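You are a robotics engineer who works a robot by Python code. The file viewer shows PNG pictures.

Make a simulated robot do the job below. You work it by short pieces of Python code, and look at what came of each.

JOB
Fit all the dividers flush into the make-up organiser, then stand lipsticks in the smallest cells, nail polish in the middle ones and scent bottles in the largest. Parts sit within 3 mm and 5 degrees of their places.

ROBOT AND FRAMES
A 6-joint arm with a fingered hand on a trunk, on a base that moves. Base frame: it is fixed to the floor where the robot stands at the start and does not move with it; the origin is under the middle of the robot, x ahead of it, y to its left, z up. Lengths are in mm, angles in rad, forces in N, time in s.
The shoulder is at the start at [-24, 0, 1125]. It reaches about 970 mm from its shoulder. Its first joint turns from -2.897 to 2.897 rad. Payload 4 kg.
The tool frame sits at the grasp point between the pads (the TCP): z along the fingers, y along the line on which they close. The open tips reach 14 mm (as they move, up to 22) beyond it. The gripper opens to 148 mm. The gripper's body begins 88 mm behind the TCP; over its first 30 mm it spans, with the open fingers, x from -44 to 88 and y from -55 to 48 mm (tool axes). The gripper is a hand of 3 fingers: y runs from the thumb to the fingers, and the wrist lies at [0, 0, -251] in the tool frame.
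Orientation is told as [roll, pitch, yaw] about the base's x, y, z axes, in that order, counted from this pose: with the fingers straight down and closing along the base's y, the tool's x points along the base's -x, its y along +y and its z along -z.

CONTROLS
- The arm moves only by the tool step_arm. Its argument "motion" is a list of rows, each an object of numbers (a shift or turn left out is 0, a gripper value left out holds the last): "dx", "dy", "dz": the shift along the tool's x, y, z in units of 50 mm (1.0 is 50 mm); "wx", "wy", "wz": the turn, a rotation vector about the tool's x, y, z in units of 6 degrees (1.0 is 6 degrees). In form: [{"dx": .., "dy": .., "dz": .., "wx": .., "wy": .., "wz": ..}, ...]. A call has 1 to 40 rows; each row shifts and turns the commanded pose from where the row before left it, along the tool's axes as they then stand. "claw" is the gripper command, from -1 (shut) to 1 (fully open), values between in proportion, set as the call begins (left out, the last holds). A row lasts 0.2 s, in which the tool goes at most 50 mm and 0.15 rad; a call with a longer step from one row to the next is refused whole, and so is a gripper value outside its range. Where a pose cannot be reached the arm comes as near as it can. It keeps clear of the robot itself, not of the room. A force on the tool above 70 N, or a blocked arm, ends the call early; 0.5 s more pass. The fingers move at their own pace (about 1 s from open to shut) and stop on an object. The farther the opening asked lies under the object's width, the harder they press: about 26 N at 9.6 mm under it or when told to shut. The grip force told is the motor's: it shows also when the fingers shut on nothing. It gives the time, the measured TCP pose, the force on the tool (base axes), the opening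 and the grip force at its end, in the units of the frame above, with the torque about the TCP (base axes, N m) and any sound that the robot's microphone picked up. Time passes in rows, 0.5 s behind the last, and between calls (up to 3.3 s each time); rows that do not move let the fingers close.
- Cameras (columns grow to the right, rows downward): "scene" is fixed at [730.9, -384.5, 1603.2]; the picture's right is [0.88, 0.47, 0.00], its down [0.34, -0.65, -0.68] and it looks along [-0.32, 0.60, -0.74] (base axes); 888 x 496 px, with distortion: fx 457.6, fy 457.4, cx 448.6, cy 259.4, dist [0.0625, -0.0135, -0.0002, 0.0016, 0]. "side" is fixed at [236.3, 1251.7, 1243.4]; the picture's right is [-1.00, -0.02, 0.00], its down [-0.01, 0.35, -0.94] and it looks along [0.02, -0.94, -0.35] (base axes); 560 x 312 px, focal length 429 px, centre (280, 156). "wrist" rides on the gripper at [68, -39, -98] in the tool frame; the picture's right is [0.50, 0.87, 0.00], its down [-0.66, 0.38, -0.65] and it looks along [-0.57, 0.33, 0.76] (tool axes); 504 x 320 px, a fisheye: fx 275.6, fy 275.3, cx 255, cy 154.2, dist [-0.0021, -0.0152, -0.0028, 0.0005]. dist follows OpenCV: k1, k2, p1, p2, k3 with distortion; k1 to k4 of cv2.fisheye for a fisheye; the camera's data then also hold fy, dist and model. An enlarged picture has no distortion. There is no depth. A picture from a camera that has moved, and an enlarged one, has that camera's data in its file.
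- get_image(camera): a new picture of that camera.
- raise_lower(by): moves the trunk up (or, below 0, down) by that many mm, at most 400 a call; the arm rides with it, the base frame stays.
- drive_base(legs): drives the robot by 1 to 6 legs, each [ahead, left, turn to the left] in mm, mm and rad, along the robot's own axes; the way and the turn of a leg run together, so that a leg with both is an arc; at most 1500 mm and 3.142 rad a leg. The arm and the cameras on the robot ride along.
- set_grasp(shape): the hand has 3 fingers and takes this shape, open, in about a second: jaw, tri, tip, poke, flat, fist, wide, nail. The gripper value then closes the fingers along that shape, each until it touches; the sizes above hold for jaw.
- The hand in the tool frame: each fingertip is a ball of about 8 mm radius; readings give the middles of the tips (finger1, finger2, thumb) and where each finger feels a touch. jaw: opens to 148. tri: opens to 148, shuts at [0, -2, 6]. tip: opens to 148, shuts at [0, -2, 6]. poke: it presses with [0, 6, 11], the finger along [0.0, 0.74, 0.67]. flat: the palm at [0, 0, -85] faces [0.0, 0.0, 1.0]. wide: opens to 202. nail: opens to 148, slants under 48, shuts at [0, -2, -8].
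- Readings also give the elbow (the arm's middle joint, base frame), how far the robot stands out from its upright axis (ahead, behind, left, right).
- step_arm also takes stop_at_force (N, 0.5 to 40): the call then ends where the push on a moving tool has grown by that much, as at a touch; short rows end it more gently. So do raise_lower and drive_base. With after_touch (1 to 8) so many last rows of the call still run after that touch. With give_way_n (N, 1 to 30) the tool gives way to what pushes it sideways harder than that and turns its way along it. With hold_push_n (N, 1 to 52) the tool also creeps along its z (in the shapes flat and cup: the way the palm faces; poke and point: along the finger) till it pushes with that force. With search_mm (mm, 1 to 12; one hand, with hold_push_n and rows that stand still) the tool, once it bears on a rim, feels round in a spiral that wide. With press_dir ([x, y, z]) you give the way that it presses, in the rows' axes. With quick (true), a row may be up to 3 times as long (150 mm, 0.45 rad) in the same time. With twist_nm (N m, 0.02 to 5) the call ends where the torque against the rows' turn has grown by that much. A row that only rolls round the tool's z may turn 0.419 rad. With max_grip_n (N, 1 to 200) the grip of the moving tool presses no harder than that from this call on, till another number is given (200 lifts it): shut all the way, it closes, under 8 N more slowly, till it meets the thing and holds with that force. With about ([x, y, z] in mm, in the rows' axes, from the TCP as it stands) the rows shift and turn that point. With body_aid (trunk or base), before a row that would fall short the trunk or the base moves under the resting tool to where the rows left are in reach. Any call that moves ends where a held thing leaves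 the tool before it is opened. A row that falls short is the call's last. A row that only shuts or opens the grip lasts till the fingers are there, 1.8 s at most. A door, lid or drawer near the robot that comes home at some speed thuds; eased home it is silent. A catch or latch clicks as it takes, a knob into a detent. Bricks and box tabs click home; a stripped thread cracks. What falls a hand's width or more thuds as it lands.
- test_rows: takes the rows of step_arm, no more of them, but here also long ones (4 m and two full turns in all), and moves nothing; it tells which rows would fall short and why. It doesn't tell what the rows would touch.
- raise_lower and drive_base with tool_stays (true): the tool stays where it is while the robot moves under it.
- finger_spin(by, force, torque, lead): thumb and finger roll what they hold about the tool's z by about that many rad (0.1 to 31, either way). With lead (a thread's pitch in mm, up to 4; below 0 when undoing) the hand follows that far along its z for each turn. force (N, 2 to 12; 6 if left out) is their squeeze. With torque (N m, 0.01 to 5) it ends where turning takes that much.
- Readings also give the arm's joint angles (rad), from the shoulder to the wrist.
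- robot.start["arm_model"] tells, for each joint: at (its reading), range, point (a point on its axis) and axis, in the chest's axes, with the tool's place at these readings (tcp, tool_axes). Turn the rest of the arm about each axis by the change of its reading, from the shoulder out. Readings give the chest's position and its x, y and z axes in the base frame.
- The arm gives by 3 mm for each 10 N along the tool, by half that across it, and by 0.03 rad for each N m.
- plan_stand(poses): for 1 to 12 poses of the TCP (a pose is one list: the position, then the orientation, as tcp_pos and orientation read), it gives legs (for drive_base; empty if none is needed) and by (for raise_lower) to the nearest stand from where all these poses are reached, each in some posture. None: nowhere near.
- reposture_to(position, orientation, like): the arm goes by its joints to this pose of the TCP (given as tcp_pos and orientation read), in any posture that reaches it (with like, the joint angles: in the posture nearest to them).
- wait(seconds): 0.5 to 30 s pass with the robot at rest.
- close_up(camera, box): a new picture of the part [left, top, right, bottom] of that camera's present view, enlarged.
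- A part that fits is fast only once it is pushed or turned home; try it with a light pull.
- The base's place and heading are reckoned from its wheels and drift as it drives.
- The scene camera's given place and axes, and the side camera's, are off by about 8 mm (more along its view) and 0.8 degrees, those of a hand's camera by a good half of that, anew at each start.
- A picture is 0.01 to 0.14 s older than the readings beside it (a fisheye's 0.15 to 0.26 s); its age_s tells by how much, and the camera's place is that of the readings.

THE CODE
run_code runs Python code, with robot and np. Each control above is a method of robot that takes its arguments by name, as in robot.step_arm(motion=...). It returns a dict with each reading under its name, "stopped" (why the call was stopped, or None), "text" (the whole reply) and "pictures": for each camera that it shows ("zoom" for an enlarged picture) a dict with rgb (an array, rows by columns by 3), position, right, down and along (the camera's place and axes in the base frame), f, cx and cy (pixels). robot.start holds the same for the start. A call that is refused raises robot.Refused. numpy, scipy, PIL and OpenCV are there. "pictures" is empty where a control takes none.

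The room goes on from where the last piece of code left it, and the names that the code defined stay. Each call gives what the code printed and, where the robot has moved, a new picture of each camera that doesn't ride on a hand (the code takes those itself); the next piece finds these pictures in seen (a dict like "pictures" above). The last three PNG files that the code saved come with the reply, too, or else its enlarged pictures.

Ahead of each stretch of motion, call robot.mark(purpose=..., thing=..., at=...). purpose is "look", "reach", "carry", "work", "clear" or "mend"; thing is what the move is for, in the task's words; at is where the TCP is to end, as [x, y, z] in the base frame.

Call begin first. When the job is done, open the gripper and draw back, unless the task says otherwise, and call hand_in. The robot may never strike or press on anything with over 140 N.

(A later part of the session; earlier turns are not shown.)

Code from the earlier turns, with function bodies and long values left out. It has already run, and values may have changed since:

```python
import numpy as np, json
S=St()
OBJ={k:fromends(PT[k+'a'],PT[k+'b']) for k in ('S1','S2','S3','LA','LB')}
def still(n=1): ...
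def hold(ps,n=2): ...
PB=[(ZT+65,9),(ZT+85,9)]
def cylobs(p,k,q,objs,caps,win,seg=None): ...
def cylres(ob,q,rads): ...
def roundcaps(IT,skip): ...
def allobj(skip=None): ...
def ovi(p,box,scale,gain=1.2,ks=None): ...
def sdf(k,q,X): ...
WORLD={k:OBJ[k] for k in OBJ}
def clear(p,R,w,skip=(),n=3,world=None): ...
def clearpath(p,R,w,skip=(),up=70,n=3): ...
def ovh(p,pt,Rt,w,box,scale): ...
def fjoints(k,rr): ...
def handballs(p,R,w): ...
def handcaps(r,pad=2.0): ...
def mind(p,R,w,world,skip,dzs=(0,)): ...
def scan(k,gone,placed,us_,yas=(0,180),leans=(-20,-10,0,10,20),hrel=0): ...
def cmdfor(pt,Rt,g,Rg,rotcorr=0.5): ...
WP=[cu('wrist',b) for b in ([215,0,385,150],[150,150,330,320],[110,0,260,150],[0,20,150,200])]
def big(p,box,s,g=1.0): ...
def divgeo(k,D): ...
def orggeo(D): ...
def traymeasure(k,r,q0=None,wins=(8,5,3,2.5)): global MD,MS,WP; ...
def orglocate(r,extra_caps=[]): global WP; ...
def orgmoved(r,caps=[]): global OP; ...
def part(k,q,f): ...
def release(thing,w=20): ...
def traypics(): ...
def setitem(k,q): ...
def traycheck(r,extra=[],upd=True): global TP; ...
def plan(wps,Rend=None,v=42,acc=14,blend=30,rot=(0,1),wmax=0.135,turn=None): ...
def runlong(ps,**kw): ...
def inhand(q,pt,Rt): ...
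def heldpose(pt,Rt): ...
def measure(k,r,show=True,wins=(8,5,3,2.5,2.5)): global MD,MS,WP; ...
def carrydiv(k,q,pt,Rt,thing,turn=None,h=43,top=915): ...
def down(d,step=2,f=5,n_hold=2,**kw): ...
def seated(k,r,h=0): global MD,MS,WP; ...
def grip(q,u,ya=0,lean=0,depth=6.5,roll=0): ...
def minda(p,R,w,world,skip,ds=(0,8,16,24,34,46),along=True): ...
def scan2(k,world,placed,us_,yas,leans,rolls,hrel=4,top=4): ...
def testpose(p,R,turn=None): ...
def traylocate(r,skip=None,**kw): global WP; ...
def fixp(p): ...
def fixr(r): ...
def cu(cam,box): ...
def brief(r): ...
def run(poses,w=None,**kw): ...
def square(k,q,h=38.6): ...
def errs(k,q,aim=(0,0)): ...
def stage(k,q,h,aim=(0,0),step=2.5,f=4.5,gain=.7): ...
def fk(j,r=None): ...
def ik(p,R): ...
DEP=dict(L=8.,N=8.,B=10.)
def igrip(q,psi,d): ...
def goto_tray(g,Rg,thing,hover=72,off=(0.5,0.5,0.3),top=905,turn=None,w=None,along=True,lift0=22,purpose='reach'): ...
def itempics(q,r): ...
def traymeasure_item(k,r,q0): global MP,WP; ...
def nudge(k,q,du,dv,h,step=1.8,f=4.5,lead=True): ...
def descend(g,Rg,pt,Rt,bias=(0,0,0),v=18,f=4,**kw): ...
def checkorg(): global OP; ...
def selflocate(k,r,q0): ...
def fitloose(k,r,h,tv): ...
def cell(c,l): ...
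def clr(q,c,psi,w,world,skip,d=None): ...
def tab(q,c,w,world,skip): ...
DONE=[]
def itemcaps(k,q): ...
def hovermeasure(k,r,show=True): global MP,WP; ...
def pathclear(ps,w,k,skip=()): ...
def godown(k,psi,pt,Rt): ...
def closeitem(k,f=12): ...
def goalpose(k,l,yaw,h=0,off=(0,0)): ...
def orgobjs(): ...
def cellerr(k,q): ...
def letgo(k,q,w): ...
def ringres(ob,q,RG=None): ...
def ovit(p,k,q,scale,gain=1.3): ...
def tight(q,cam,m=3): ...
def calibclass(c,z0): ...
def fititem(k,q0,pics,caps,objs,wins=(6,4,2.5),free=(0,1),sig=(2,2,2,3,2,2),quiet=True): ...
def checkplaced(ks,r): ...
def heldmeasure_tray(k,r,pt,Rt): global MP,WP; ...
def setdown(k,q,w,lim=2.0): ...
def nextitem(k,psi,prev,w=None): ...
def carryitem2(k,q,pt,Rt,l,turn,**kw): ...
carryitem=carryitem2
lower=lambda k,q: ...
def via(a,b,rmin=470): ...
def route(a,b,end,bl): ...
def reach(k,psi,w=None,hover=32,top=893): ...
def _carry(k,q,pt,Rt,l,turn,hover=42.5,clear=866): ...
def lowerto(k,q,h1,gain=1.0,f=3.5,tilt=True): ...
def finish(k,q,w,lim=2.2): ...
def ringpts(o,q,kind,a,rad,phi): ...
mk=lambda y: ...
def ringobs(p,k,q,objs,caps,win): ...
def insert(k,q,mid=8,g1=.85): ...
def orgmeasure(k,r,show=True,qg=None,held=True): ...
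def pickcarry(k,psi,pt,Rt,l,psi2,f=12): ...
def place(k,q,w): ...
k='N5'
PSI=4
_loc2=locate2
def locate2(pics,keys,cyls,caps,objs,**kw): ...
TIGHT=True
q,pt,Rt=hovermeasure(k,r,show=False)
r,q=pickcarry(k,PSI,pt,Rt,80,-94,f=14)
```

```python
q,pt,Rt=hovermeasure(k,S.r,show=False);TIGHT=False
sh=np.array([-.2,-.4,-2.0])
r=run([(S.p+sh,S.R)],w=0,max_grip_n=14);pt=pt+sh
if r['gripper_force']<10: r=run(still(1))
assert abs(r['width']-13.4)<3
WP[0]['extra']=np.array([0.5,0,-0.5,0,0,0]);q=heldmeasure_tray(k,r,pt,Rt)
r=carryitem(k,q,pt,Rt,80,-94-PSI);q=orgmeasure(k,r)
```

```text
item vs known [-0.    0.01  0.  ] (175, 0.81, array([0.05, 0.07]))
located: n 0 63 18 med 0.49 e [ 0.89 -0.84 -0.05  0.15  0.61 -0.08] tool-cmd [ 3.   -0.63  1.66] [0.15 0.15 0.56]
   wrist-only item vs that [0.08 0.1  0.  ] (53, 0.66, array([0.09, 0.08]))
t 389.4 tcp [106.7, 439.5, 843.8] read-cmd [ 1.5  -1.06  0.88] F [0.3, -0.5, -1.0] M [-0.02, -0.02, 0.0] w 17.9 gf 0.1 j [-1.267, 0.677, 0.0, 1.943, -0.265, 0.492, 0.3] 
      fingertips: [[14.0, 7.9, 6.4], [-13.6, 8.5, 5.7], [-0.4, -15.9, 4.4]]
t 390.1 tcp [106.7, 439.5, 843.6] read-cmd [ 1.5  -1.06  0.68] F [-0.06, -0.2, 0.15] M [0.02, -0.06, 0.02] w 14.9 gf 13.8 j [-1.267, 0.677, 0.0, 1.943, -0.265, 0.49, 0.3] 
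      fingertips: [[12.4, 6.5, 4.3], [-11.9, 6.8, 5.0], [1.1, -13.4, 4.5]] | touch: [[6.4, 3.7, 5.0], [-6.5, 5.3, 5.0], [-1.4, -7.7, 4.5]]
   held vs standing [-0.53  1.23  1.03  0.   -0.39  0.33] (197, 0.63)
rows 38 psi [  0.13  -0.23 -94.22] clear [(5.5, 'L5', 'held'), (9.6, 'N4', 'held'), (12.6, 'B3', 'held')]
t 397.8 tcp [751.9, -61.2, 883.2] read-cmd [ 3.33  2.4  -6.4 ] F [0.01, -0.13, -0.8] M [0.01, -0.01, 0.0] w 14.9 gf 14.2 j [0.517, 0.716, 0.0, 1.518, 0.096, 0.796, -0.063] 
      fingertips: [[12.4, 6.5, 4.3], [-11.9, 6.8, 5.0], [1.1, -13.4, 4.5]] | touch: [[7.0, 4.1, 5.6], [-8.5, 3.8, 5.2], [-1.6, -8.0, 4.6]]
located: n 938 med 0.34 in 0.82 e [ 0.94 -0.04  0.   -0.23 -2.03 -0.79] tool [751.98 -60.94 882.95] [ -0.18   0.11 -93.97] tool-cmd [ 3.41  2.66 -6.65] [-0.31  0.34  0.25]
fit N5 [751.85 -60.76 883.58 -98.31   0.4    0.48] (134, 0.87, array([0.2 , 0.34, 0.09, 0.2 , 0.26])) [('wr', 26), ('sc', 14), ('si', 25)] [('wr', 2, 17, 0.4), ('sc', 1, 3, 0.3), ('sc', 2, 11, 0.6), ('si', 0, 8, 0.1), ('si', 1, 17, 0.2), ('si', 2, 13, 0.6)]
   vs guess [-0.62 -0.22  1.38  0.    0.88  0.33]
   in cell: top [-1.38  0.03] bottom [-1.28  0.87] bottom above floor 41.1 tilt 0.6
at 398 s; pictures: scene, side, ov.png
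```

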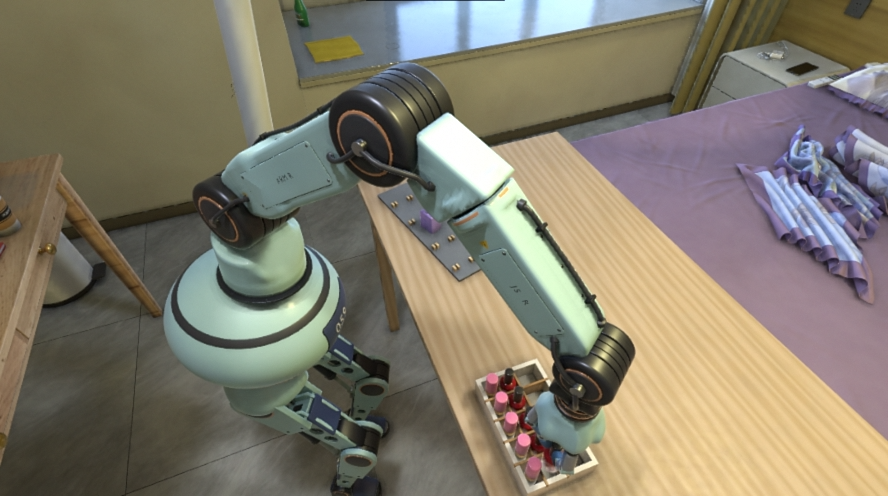

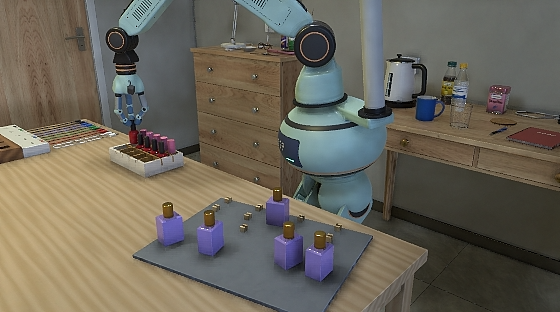

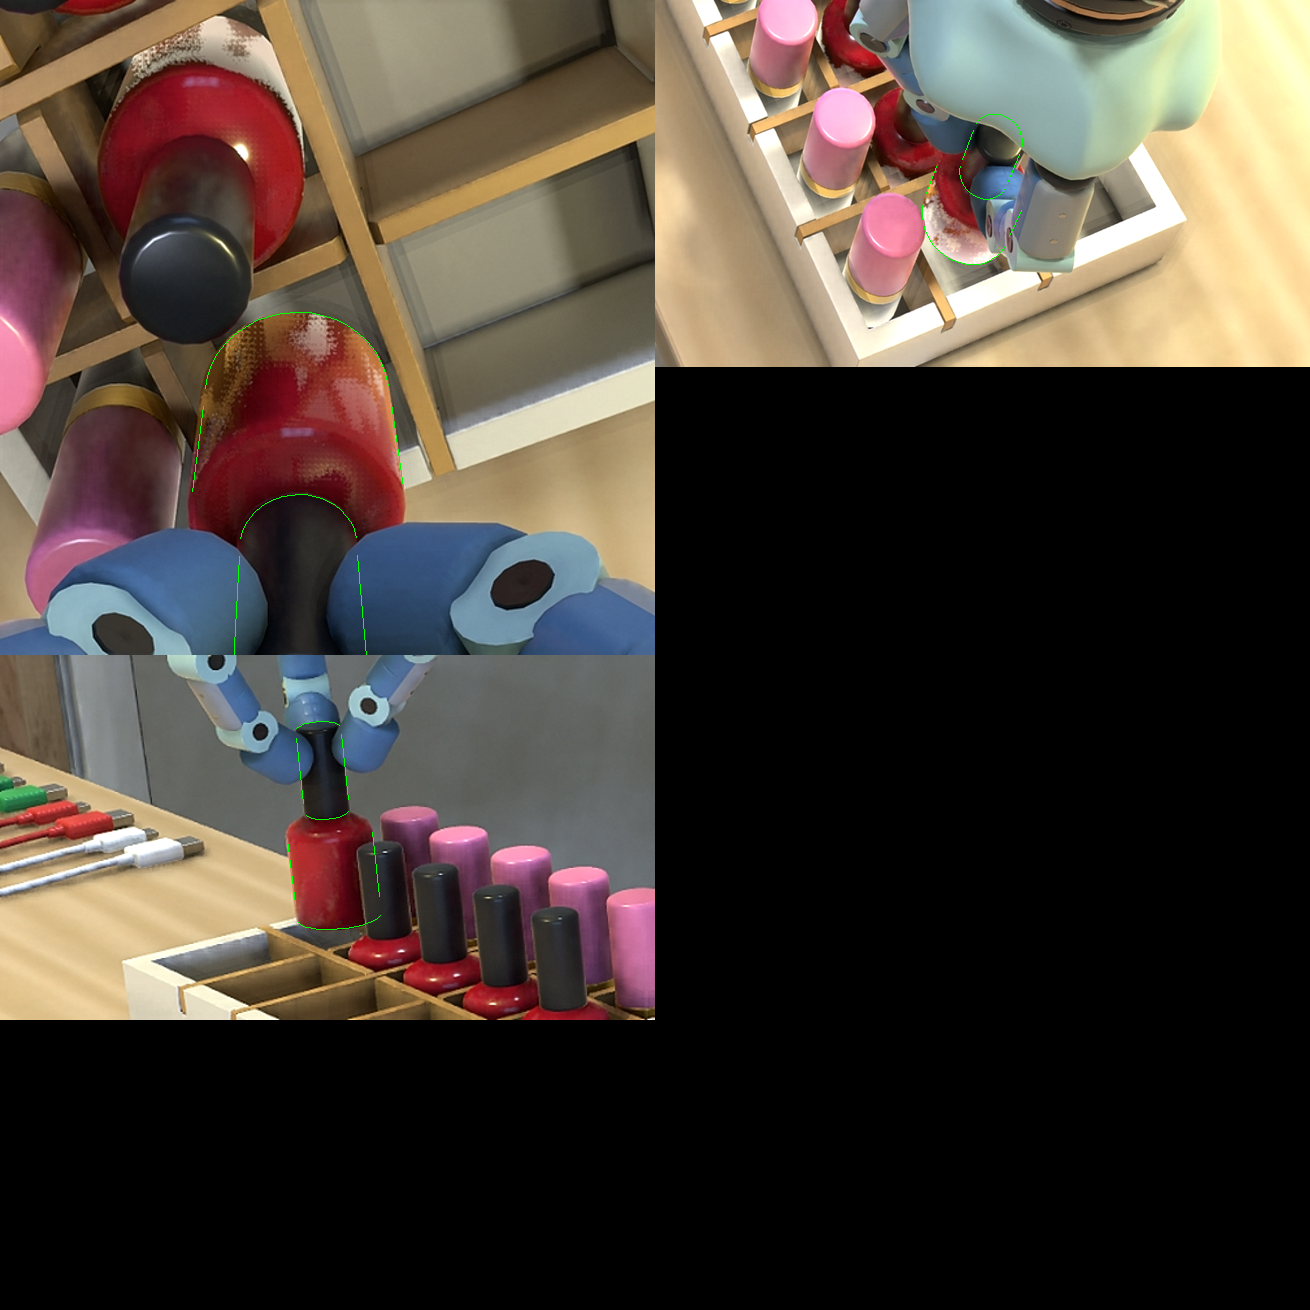

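```python
r=place(k,q,31)
PB=-80
def psiB(k,alt=False): return (WORLD[k][3]+PB-(OBJ['O'][3]+90)+(180 if alt else 0)+180)%360-180
k='B1';PSI=psiB(k);print(PSI)
r,q,pt,Rt=nextitem(k,PSI,['L3','L5','N4','N5'])
```

```text
t 398.6 tcp [753.1, -63.0, 880.3] read-cmd [ 3.63  1.36 -6.71] F [-0.04, -0.27, -0.72] M [-0.03, -0.01, 0.02] w 14.9 gf 13.1 j [0.515, 0.728, 0.0, 1.503, 0.089, 0.806, -0.056] 
      fingertips: [[12.4, 6.5, 4.3], [-11.9, 6.8, 5.0], [1.1, -13.4, 4.5]] | touch: [[7.8, 3.4, 4.4], [-7.3, 4.2, 5.4], [-0.4, -8.3, 4.9]]
located: n 947 med 0.36 in 0.8 e [-0.62  1.31 -0.03 -1.4  -2.27 -1.44] tool [753.7  -61.16 880.44] [ -0.61  -0.16 -94.  ] tool-cmd [ 4.22  3.2  -6.57] [-0.31  0.52  0.21]
fit N5 [752.79 -59.82 881.08 -98.35   0.52  -0.79] (138, 0.72, array([0.23, 0.44, 0.1 , 0.24, 0.34])) [('wr', 27), ('sc', 14), ('si', 23)] [('wr', 2, 17, 0.3), ('sc', 1, 3, 0.8), ('sc', 2, 11, 0.5), ('si', 0, 13, 0.2), ('si', 1, 17, 0.3), ('si', 2, 13, 0.5)]
   vs guess [-0.78  1.16  0.02  0.    0.53 -0.97]
   in cell: top [-1.3   1.36] bottom [-0.13  0.85] bottom above floor 38.6 tilt 0.9 
t 401.4 tcp [752.8, -62.8, 843.2] read-cmd [ 3.61  2.   -4.57] F [0.19, 0.2, -0.04] M [-0.01, 0.0, 0.0] w 15.0 gf 14.1 j [0.511, 0.794, 0.0, 1.497, 0.094, 0.744, -0.059] 
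      fingertips: [[12.4, 6.5, 4.3], [-11.9, 6.8, 5.0], [1.1, -13.4, 4.5]] | touch: [[7.2, 4.3, 6.1], [-9.3, 3.8, 5.2], [-1.2, -7.7, 4.9]]
located: n 799 med 0.38 in 0.77 e [ 0.05  1.86 -0.82 -0.69 -2.85 -2.08] tool [753.77 -61.53 842.54] [ -0.56  -0.12 -93.98] tool-cmd [ 4.58  3.27 -5.23] [-0.26  0.55  0.23]
fit N5 [752.98 -59.59 843.88 -98.32  -0.31  -0.55] (50, 0.96, array([0.44, 0.8 , 0.2 , 1.18, 1.02])) [('wr', 5), ('si', 10)] [('sc', 1, 4, 0.6), ('si', 0, 14, 0.1), ('si', 1, 17, 0.2)]
   vs guess [ 0.12  0.6   0.69  0.   -0.88  0.19]
   in cell: top [-1.31  1.66] bottom [-1.25  0.81] bottom above floor 1.4 tilt 0.6 
   by the hand:   in cell: top [-1.    1.13] bottom [0.2  0.71] bottom above floor 1.4 tilt 0.9 
room to open [(2.8, 'L3', 'th.0'), (5.5, 'N4', 'th.0')]
Traceback (most recent call last):
  File "code175", line 2, in <module>
    r=place(k,q,31)
  File "code172", line 9, in place
    return finish(k,q,w,lim=2.5)
  File "code159", line 22, in finish
    tp,bt=S.err;assert abs(bt[2]+36.13)<1.3 and np.hypot(*bt[:2])<lim,'check before letting go'
                       ^^^^^^^^^^^^^^^^^^^^^^^^^^^^^^^^^^^^^^^^^^^^^^
AssertionError: check before letting go
at 401 s; pictures: scene, side, 1591_zoom.png, 1592_zoom.png, 1593_zoom.png
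```

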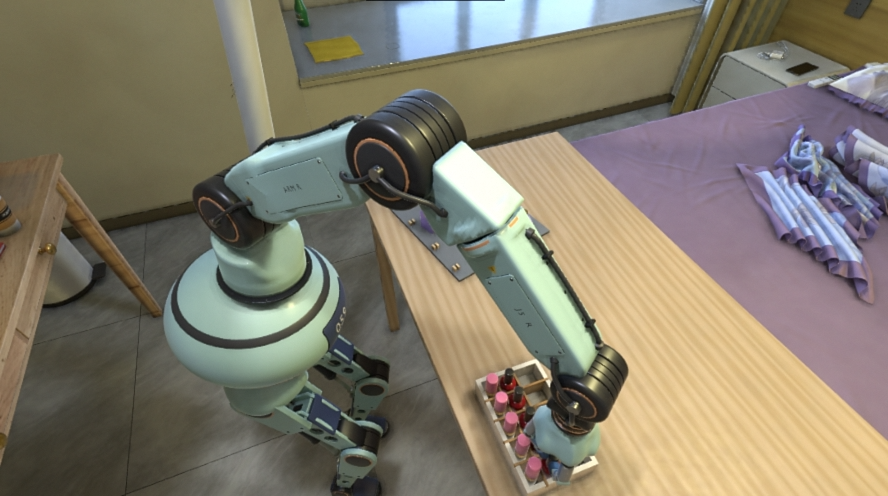

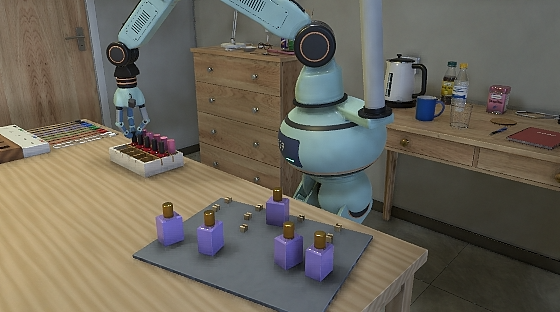

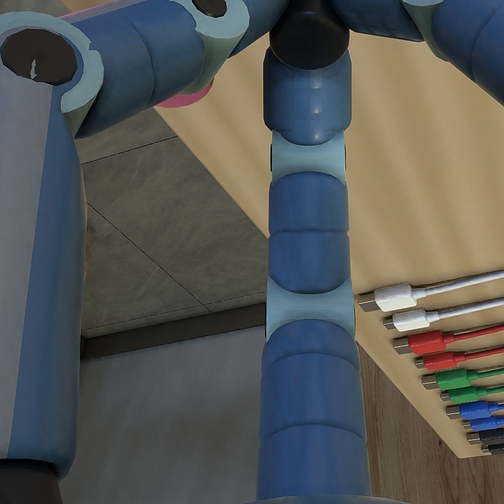

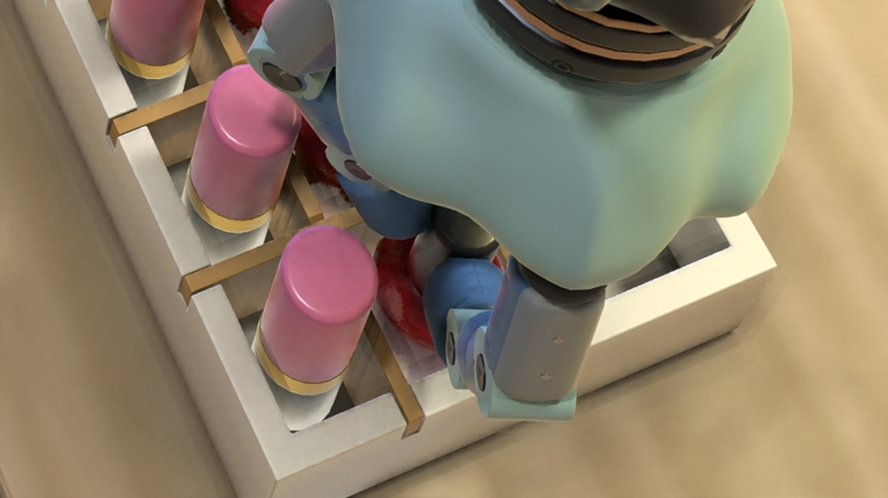

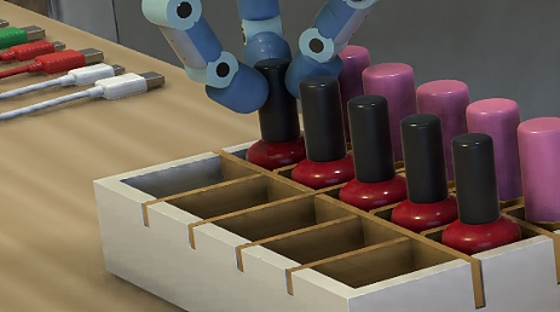

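```python
r=letgo(k,q,28);assert 'touch:' not in r['text']
PB=-80
def psiB(k,alt=False): return (WORLD[k][3]+PB-(OBJ['O'][3]+90)+(180 if alt else 0)+180)%360-180
def godown(k,psi,pt,Rt):
    g,Rg=igrip(WORLD[k],psi,DEP[k[0]]);gc,Rc_=cmdfor(pt,Rt,g,Rg);d=S.p[2]-gc[2]
    kw=dict(w=33) if k[0]=='B' and S.r['width']<30.5 else {}
    return run(hold(plan([gc+[0,0,d*.62],gc],Rc_,v=12,acc=5,rot=(0,.45),blend=6),2),**kw)
_reach=reach
def reach(k,psi,w=None): return _reach(k,psi,w,hover=34,top=903) if k[0]=='B' else _reach(k,psi,w)
k='B1';PSI=psiB(k);print(PSI)
r,q,pt,Rt=nextitem(k,PSI,['L3','L5','N4','N5'])
```

```text
t 402.5 tcp [753.4, -62.3, 841.2] read-cmd [ 4.21  2.5  -6.57] F [-0.13, 0.19, 0.84] M [0.0, 0.01, -0.01] w 27.4 gf 0.0 j [0.511, 0.796, 0.0, 1.497, 0.094, 0.742, -0.059] 
      fingertips: [[18.6, 11.0, 5.7], [-19.2, 10.8, 6.2], [0.0, -22.1, 6.2]]
-87.34254886616674
rows 26 clear [(2.9, 'N5', 'f1.0'), (18.1, 'B1', 'f2.0'), (37.8, 'N4', 'th.0')] min radius 499.0
t 407.8 tcp [493.4, 468.5, 880.2] read-cmd [ 1.51  1.54 -3.3 ] F [0.11, 0.0, 0.08] M [0.0, -0.01, -0.03] w 26.8 gf 0.0 j [-0.559, 0.742, 0.0, 1.478, -0.094, 0.803, 1.014] 
      fingertips: [[18.6, 11.0, 5.7], [-19.2, 10.8, 6.2], [0.0, -22.1, 6.2]]
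L3 in cell [0.75 2.06] (106, 0.92, array([0.02, 0.05])) 
L5 in cell [-0.13  0.9 ] (105, 0.83, array([0.02, 0.04])) 
N4 in cell [1.73 0.62] (63, 0.59, array([0.05, 0.08])) 
N5 in cell [0.67 0.21] (108, 0.67, array([0.04, 0.07])) 
   item vs known [-0.08  0.18  0.53] (310, 0.64, array([0.04, 0.07, 0.09]))
located: n 313 30 0 med 0.48 e [ -0.95   2.72  -0.85 -10.82  -4.21   0.18] tool-cmd [ 0.69  2.43 -3.09] [ 0.08 -0.25  0.42]
   wrist-only item vs that [-0.07  0.05 -0.39] (118, 0.74, array([0.04, 0.03, 0.15]))
at 408 s; pictures: scene, side, ov.png
```

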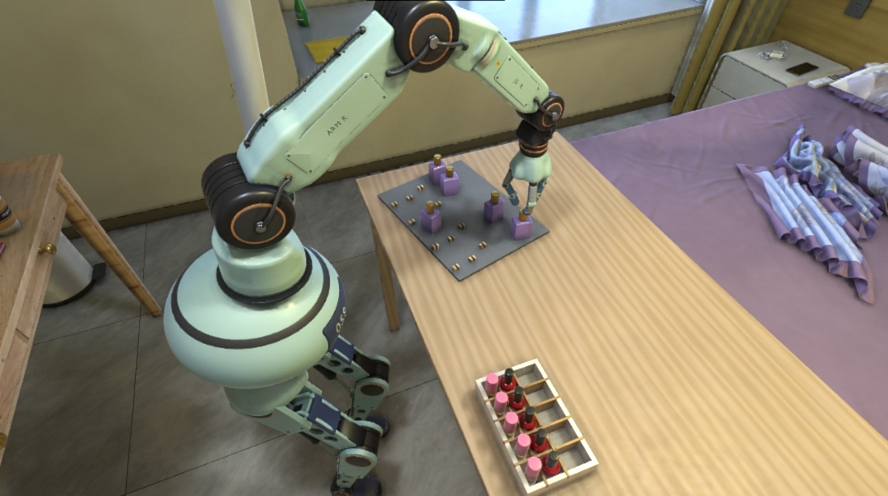

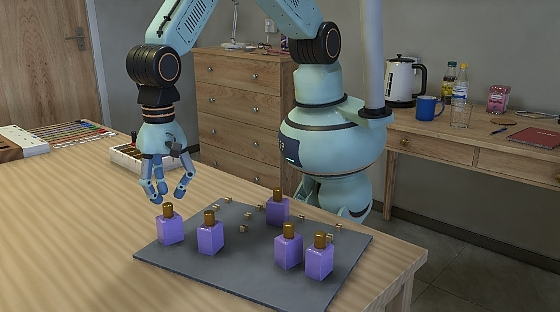

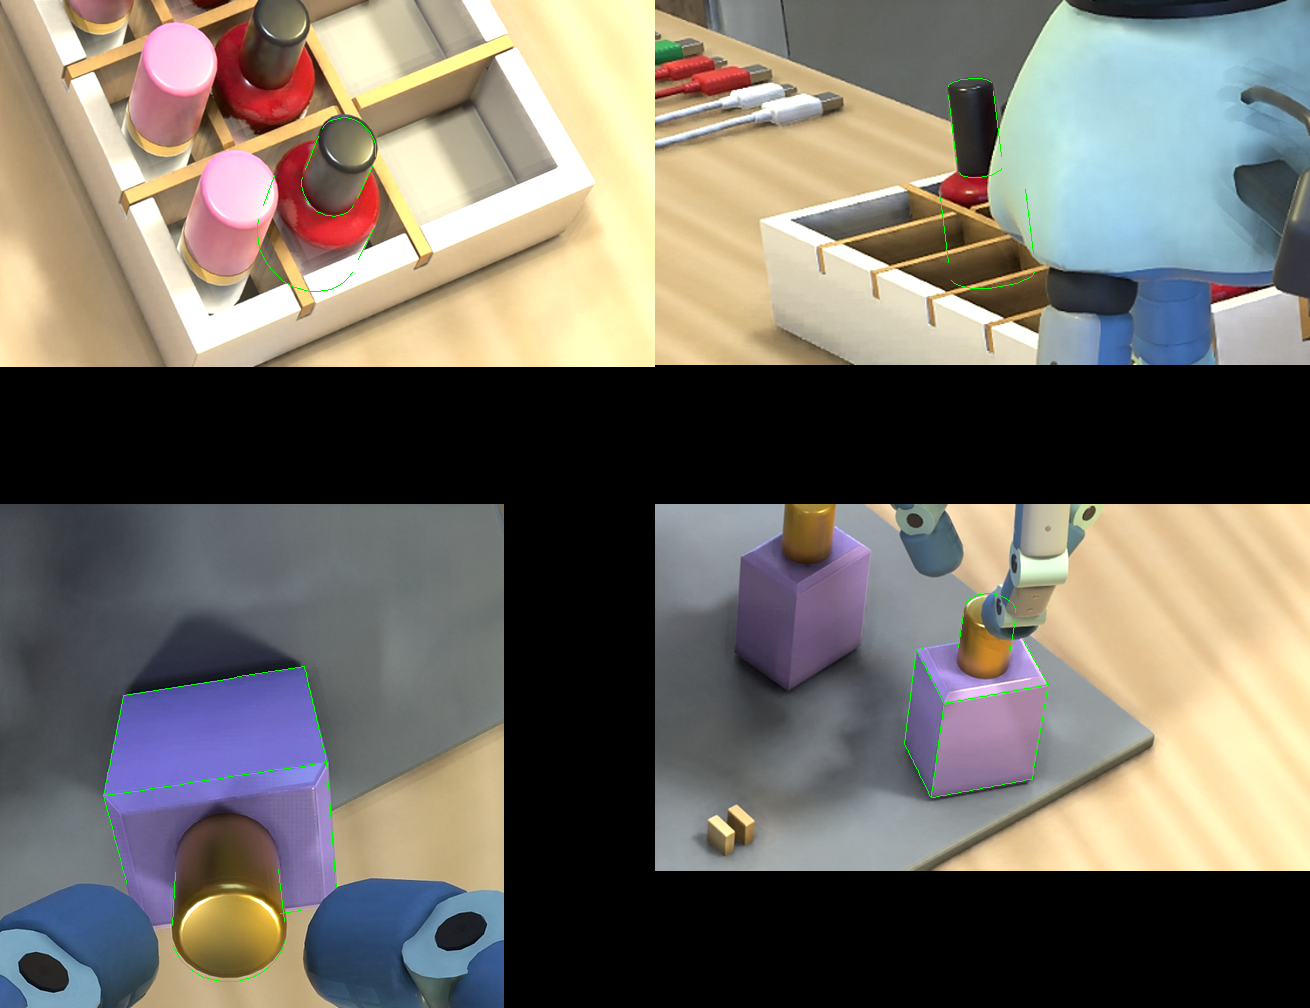

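```python
PSI=psiB(k)
r,q=pickcarry(k,PSI,pt,Rt,-80,PB,f=18)
```

```text
t 409.1 tcp [493.9, 466.3, 850.7] read-cmd [ 1.28  0.39 -1.59] F [0.08, 0.22, 0.22] M [-0.02, -0.03, 0.01] w 31.8 gf 0.0 j [-0.553, 0.794, 0.0, 1.48, -0.098, 0.75, 1.014] 
      fingertips: [[21.7, 11.8, 6.1], [-20.7, 11.4, 5.4], [0.0, -24.9, 5.3]]
   item vs known [-0.04  0.02  0.07] (283, 0.75, array([0.04, 0.07, 0.09]))
located: n 305 27 0 med 0.45 e [-2.2   1.66 -0.67 -6.84 -4.08  0.56] tool-cmd [ 0.47  1.74 -1.96] [ 0.11 -0.11  0.19]
   wrist-only item vs that [-0.08 -0.08 -0.43] (104, 0.7, array([0.03, 0.03, 0.11]))
tool - goal [-0.19 -0.71  1.13]
t 410.5 tcp [493.8, 466.2, 850.4] read-cmd [ 1.18  0.29 -1.89] F [0.17, 0.11, 0.32] M [0.0, 0.0, 0.0] w 16.8 gf 12.7 j [-0.553, 0.794, 0.0, 1.48, -0.098, 0.75, 1.014] 
      fingertips: [[13.7, 7.5, 5.8], [-12.2, 7.0, 4.7], [-0.3, -16.1, 4.8]] | touch: [[9.5, 4.6, 5.4], [-7.6, 3.4, 5.6], [0.9, -11.1, 4.7]]
   held vs standing [-0.   -0.35 -0.12 -1.66 -0.18  0.7 ] (386, 0.74)
rows 24 psi [  0.19   0.41 -78.62] clear [(9.3, 'N1', 'held'), (23.3, 'N2', 'held'), (44.8, 'L1', 'held')]
t 415.4 tcp [662.6, 77.2, 891.4] read-cmd [ 3.78  0.87 -5.14] F [0.19, 0.04, -1.33] M [0.01, 0.03, 0.02] w 17.2 gf 17.8 j [0.248, 0.529, 0.0, 1.848, 0.072, 0.635, -0.054] 
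      fingertips: [[13.7, 7.5, 5.8], [-12.2, 7.0, 4.7], [-0.3, -16.1, 4.8]] | touch: [[9.7, 5.0, 6.5], [-7.7, 5.0, 5.4], [0.8, -10.7, 5.3]]
located: n 646 med 0.21 in 0.83 e [-0.54  0.74 -0.76 -0.9  -4.32  0.48] tool [662.23  77.86 892.1 ] [ -0.05   0.45 -78.48] tool-cmd [ 3.41  1.54 -4.45] [-0.24  0.04  0.15]
fit B1 [662.09  78.6  893.94  48.97   0.18   0.66] (359, 0.72, array([0.06, 0.07, 0.05, 0.05, 0.06, 0.08])) [] []
   vs guess [-0.23  0.51  1.09  0.34 -0.15  0.48]
   in cell: top [-0.82  0.01] bottom [-1.08 -0.99] bottom above floor 43.1 tilt 0.7 yaw 0.3
at 415 s; pictures: scene, side, ov.png
```

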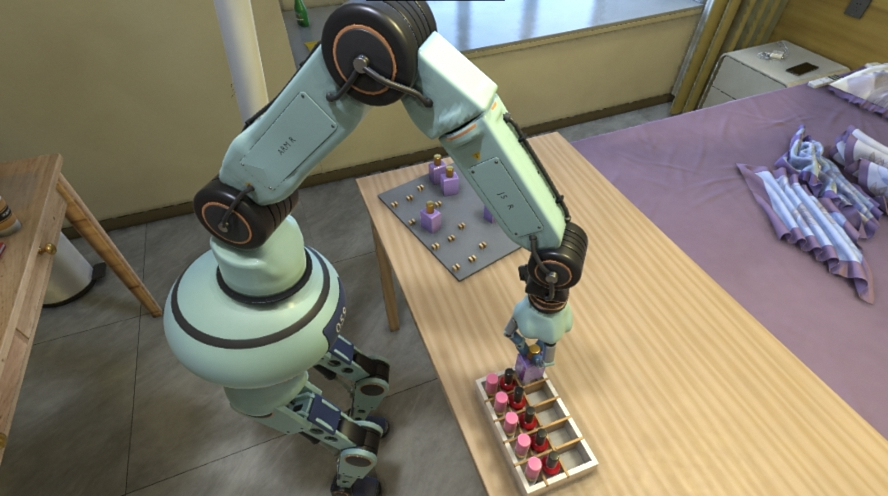

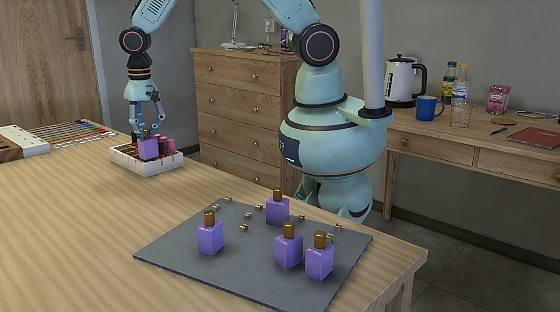

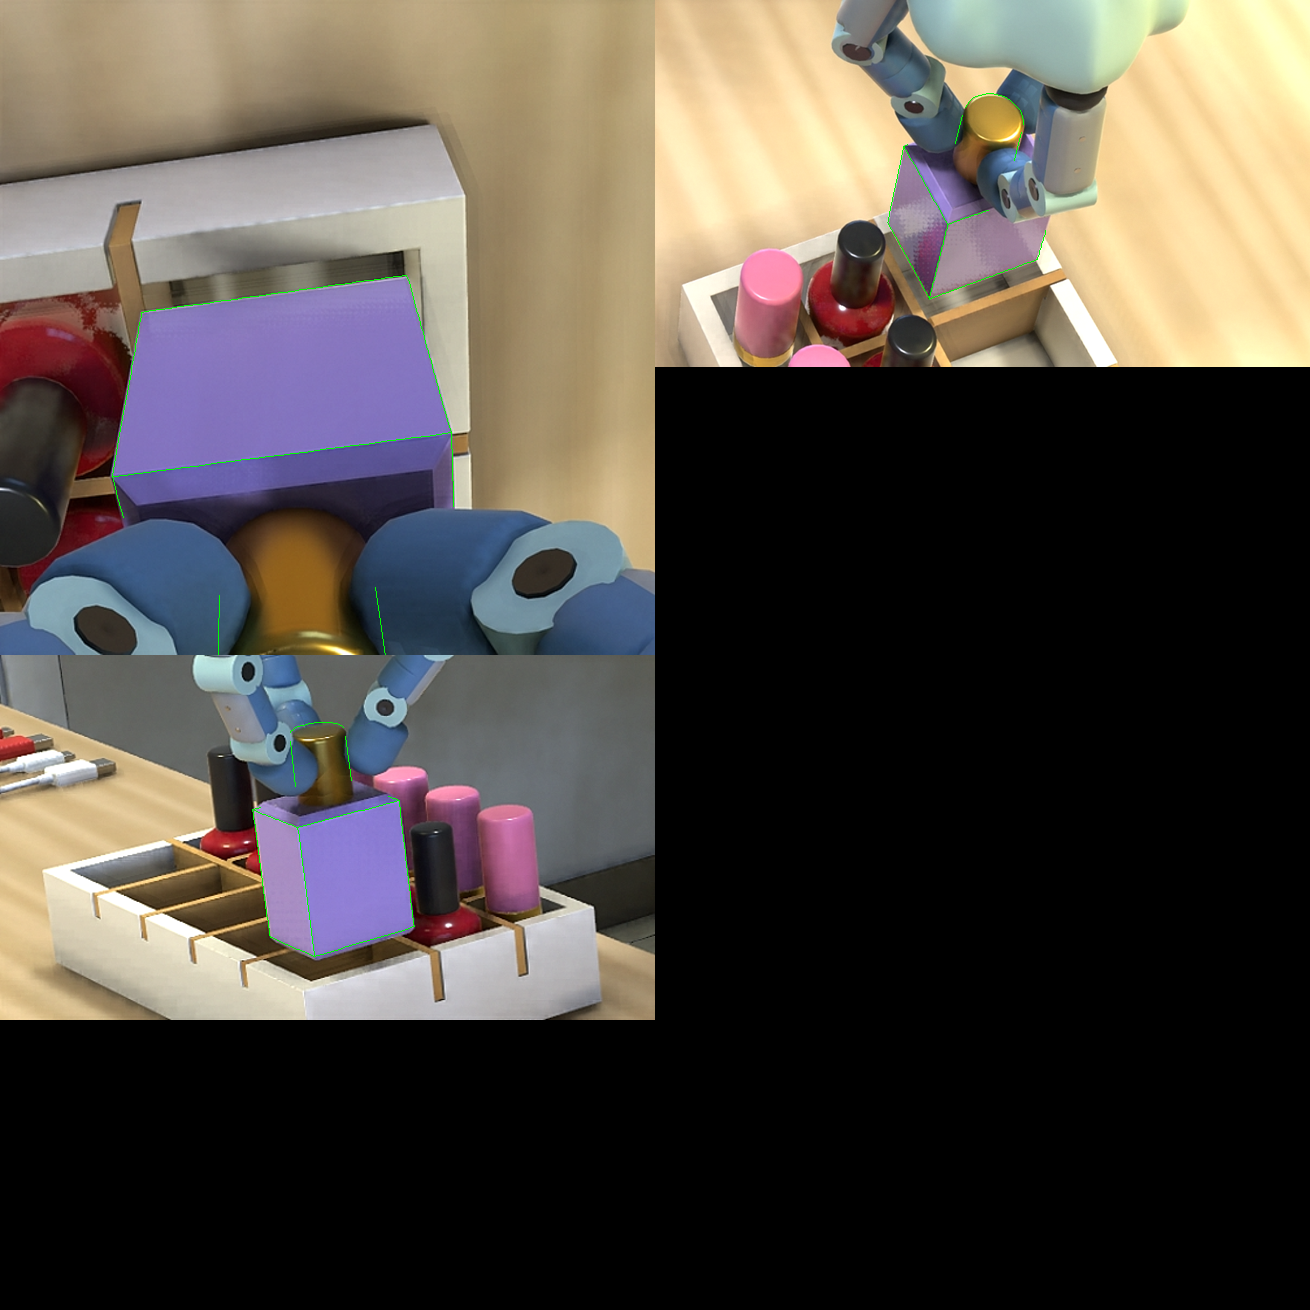

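```python
def finish(k,q,w,lim=2.5):
    tp,bt=S.err;F=S.r.get('mean force') or S.r['contact_force'];h=bt[2]+36.13
    assert (h<1.0 or (h<2 and F[2]>-.35)) and h>-2 and np.hypot(*bt[:2])<lim,'check before letting go'
    r=letgo(k,q,w);assert 'touch:' not in r['text'] and not r['stopped']
    return r
r=place(k,q,32)
k='B2';PSI=psiB(k);print(PSI)
r,q,pt,Rt=nextitem(k,PSI,['N1','N2','B1'])
```

```text
t 416.6 tcp [662.4, 78.0, 889.0] read-cmd [ 3.1   2.14 -2.76] F [0.8, -0.24, -0.82] M [-0.01, -0.01, -0.02] w 17.2 gf 18.3 j [0.25, 0.531, 0.0, 1.864, 0.084, 0.602, -0.068] 
      fingertips: [[13.7, 7.5, 5.8], [-12.2, 7.0, 4.7], [-0.3, -16.1, 4.8]] | touch: [[10.4, 5.1, 6.1], [-8.1, 5.2, 4.9], [1.1, -11.4, 5.2]]
located: n 640 med 0.24 in 0.83 e [-0.28  0.37 -1.   -0.79 -2.05  1.27] tool [663.01  78.22 887.36] [  0.9    0.69 -78.47] tool-cmd [ 3.71  2.36 -4.4 ] [0.08 0.02 0.45]
fit B1 [662.56  78.78 889.31  48.92  -0.29  -0.31] (357, 0.6, array([0.06, 0.07, 0.06, 0.04, 0.07, 0.06])) [] []
   vs guess [-0.27 -0.17  0.1  -0.04 -0.08 -0.07]
   in cell: top [-0.58  0.46] bottom [-0.15  0.93] bottom above floor 38.4 tilt 0.4 yaw 0.3
t 419.4 tcp [661.1, 76.2, 849.7] read-cmd [ 2.1   0.82 -3.05] F [0.5, -0.18, 0.64] M [-0.02, 0.01, 0.02] w 17.2 gf 18.0 j [0.248, 0.611, 0.0, 1.862, 0.094, 0.524, -0.079] 
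      fingertips: [[13.7, 7.5, 5.8], [-12.2, 7.0, 4.7], [-0.3, -16.1, 4.8]] | touch: [[10.5, 6.1, 6.3], [-8.1, 5.7, 5.1], [1.5, -10.7, 5.3]]
located: n 673 med 0.2 in 0.9 e [-0.98 -0.2  -0.95  1.48 -2.55  0.04] tool [662.53  77.26 848.59] [  0.96   0.81 -78.49] tool-cmd [ 3.52  1.87 -4.16] [0.14 0.14 0.43]
fit B1 [662.36  77.96 850.97  48.95   0.61  -0.18] (155, 0.88, array([0.1 , 0.11, 0.07, 0.22, 0.13, 0.11])) [] []
   vs guess [0.28 0.15 0.43 0.05 0.84 0.25]
   in cell: top [-0.19 -0.29] bottom [-1.11 -0.03] bottom above floor 0.1 tilt 0.6 yaw 0.3
room to open [(11.6, 'N1', 'th.0'), (23.7, 'N2', 'f2.0')]
t 420.4 tcp [660.7, 76.1, 849.4] read-cmd [ 1.7   0.72 -3.35] F [0.33, 0.3, 0.7] M [0.0, -0.01, 0.01] w 33.4 gf 0.0 j [0.248, 0.611, 0.0, 1.864, 0.094, 0.524, -0.079] 
      fingertips: [[20.7, 12.1, 5.7], [-20.4, 13.0, 6.0], [0.0, -23.8, 5.2]]
-59.482548866166724
rows 23 clear [(4.7, 'B1', 'f1.0'), (19.6, 'B2', 'f1.0')] min radius 465.0
t 425.1 tcp [401.7, 498.5, 881.4] read-cmd [ 1.35 -1.14 -2.1 ] F [0.0, 0.17, 0.19] M [0.0, 0.0, 0.01] w 32.6 gf 0.0 j [-0.724, 0.721, 0.0, 1.545, -0.119, 0.771, 0.716] 
      fingertips: [[20.7, 12.1, 5.7], [-20.7, 12.0, 6.4], [0.0, -23.8, 5.2]]
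N1 in cell [ 1.07 -0.4 ] (127, 0.63, array([0.04, 0.08])) 
N2 in cell [ 0.18 -0.17] (115, 0.64, array([0.04, 0.07])) 
B1 in cell [-0.34  0.09] (200, 0.69, array([0.04, 0.05, 0.12])) yaw 0.5
   item vs known [ 0.06 -0.41 -0.03] (338, 0.53, array([0.03, 0.09, 0.07]))
located: n 287 32 0 med 0.26 e [-1.45  0.13 -0.85 -2.99 -2.03 -0.  ] tool-cmd [ 1.43  0.98 -2.24] [-0.07  0.22  0.31]
   wrist-only item vs that [ 0.01 -0.01 -0.16] (127, 0.94, array([0.03, 0.02, 0.11]))
at 425 s; pictures: scene, side, ov.png
```

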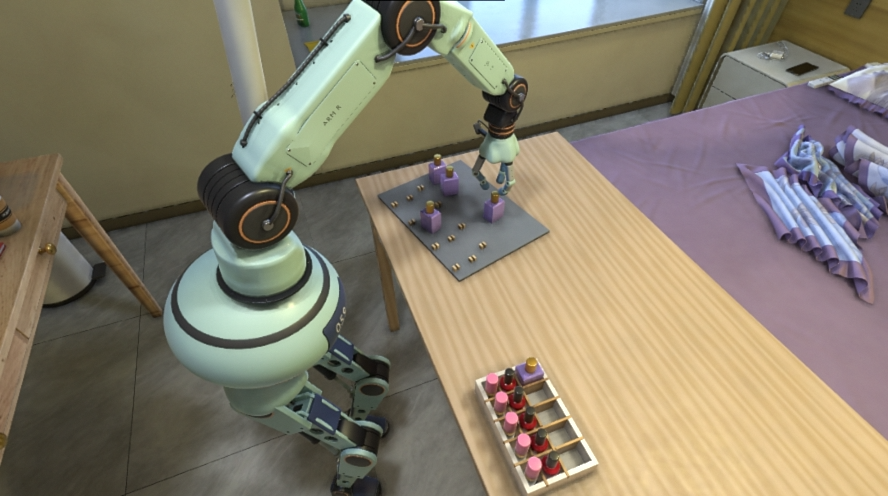

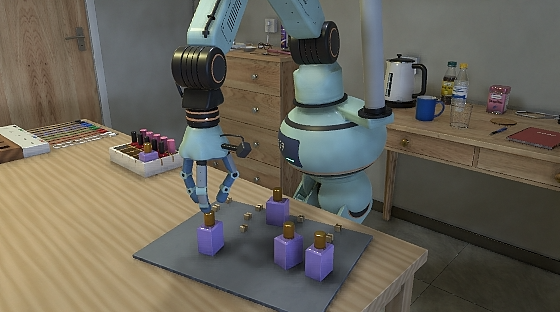

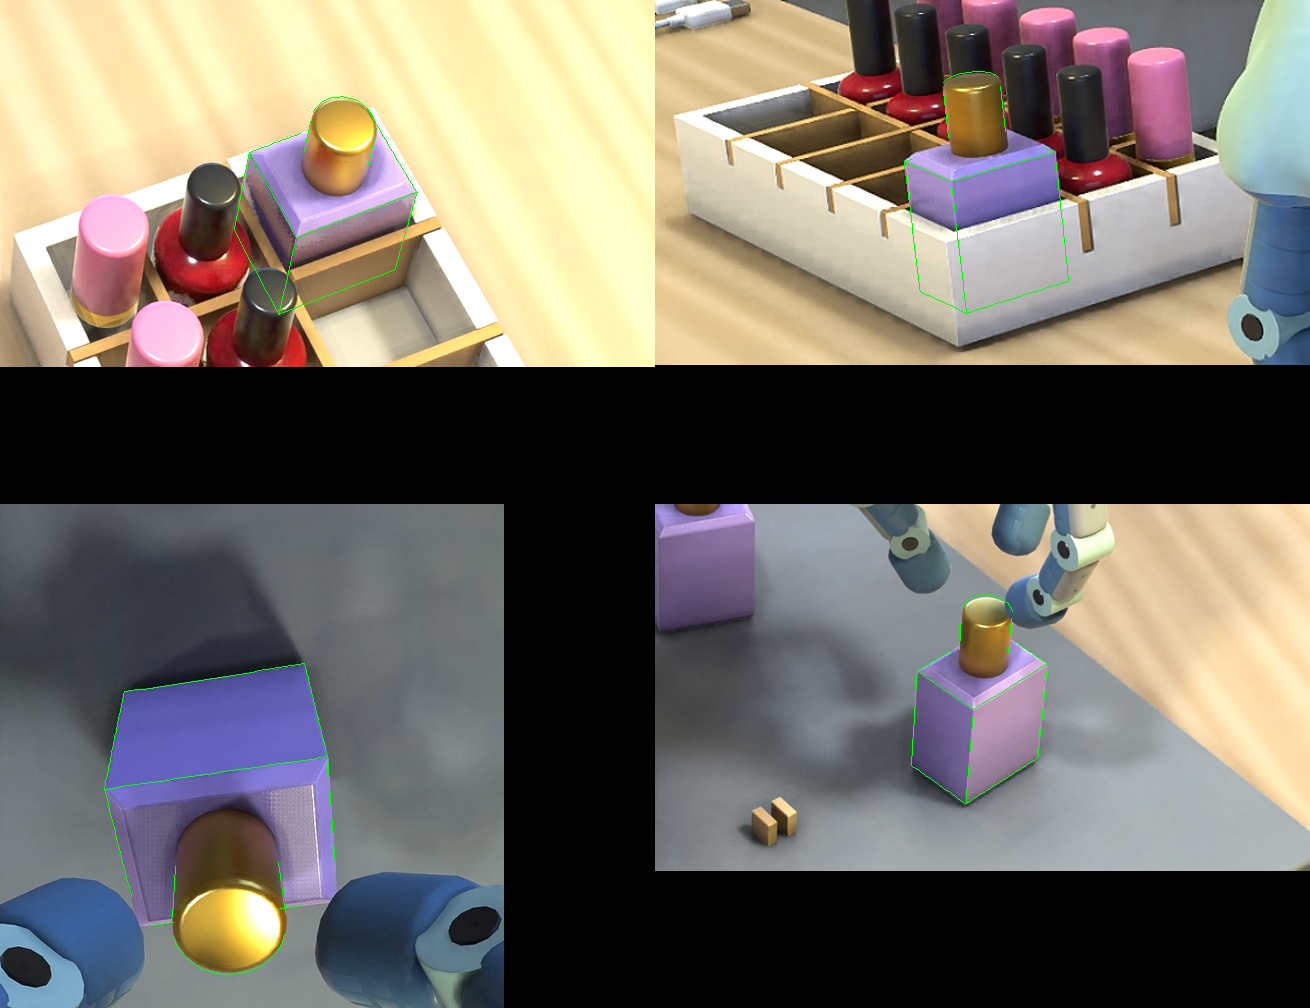

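```python
PSI=psiB(k)
r,q=pickcarry(k,PSI,pt,Rt,-40,PB,f=18)
```

```text
t 426.6 tcp [400.9, 500.2, 850.4] read-cmd [ 0.48  0.34 -1.04] F [0.12, -0.17, -0.3] M [-0.02, 0.01, 0.04] w 32.6 gf 0.0 j [-0.721, 0.778, 0.0, 1.543, -0.126, 0.717, 0.721] 
      fingertips: [[20.7, 12.1, 5.7], [-20.7, 12.0, 6.4], [0.0, -23.8, 5.2]]
   item vs known [-0.08  0.12 -0.08] (283, 0.64, array([0.03, 0.1 , 0.08]))
located: n 258 19 0 med 0.32 e [-0.75  0.02 -0.39 -3.27 -3.6   2.18] tool-cmd [ 0.74  1.37 -2.06] [-0.09  0.22  0.49]
   wrist-only item vs that [0.02 0.01 0.07] (101, 0.9, array([0.02, 0.03, 0.1 ]))
tool - goal [-0.62  0.27  0.19]
t 428.0 tcp [400.9, 500.1, 850.0] read-cmd [ 0.48  0.24 -1.44] F [0.0, -0.13, 0.33] M [-0.02, 0.01, 0.03] w 19.1 gf 17.3 j [-0.721, 0.778, 0.0, 1.543, -0.126, 0.717, 0.721] 
      fingertips: [[13.2, 6.5, 4.7], [-13.7, 8.0, 4.2], [-0.2, -14.5, 4.7]] | touch: [[9.5, 4.7, 5.0], [-8.6, 4.5, 4.6], [-0.7, -9.9, 4.7]]
   held vs standing [-0.03 -0.23 -0.09 -0.2   0.45 -0.01] (380, 0.67)
rows 28 psi [  0.17  -0.29 -79.87] clear [(-0.5, 'B1', 'held'), (8.9, 'N2', 'held'), (22.5, 'N3', 'held')]
t 433.7 tcp [692.5, 50.5, 891.6] read-cmd [ 3.79 -0.04 -3.97] F [-0.37, 0.0, -1.37] M [-0.01, -0.01, -0.02] w 18.8 gf 18.1 j [0.302, 0.578, 0.0, 1.751, 0.056, 0.686, -0.075] 
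      fingertips: [[12.6, 7.5, 4.2], [-13.7, 8.0, 4.2], [-0.2, -14.5, 4.7]] | touch: [[9.5, 6.2, 5.4], [-9.2, 6.3, 5.1], [-1.0, -10.2, 4.9]]
located: n 724 med 0.26 in 0.85 e [-1.01  0.86 -1.2  -1.68 -2.17  1.05] tool [693.02  52.07 891.6 ] [ -0.09  -0.37 -79.66] tool-cmd [ 4.31  1.54 -3.97] [-0.26 -0.08  0.21]
fit B2 [693.97  51.19 893.61  49.26   0.57   0.58] (296, 0.73, array([0.06, 0.07, 0.06, 0.07, 0.06, 0.07])) [] []
   vs guess [ 0.73 -0.49  0.28  0.87  0.7   0.27]
   in cell: top [1.22 0.48] bottom [ 0.38 -0.4 ] bottom above floor 42.7 tilt 0.8 yaw 0.6
at 434 s; pictures: scene, side, ov.png
```

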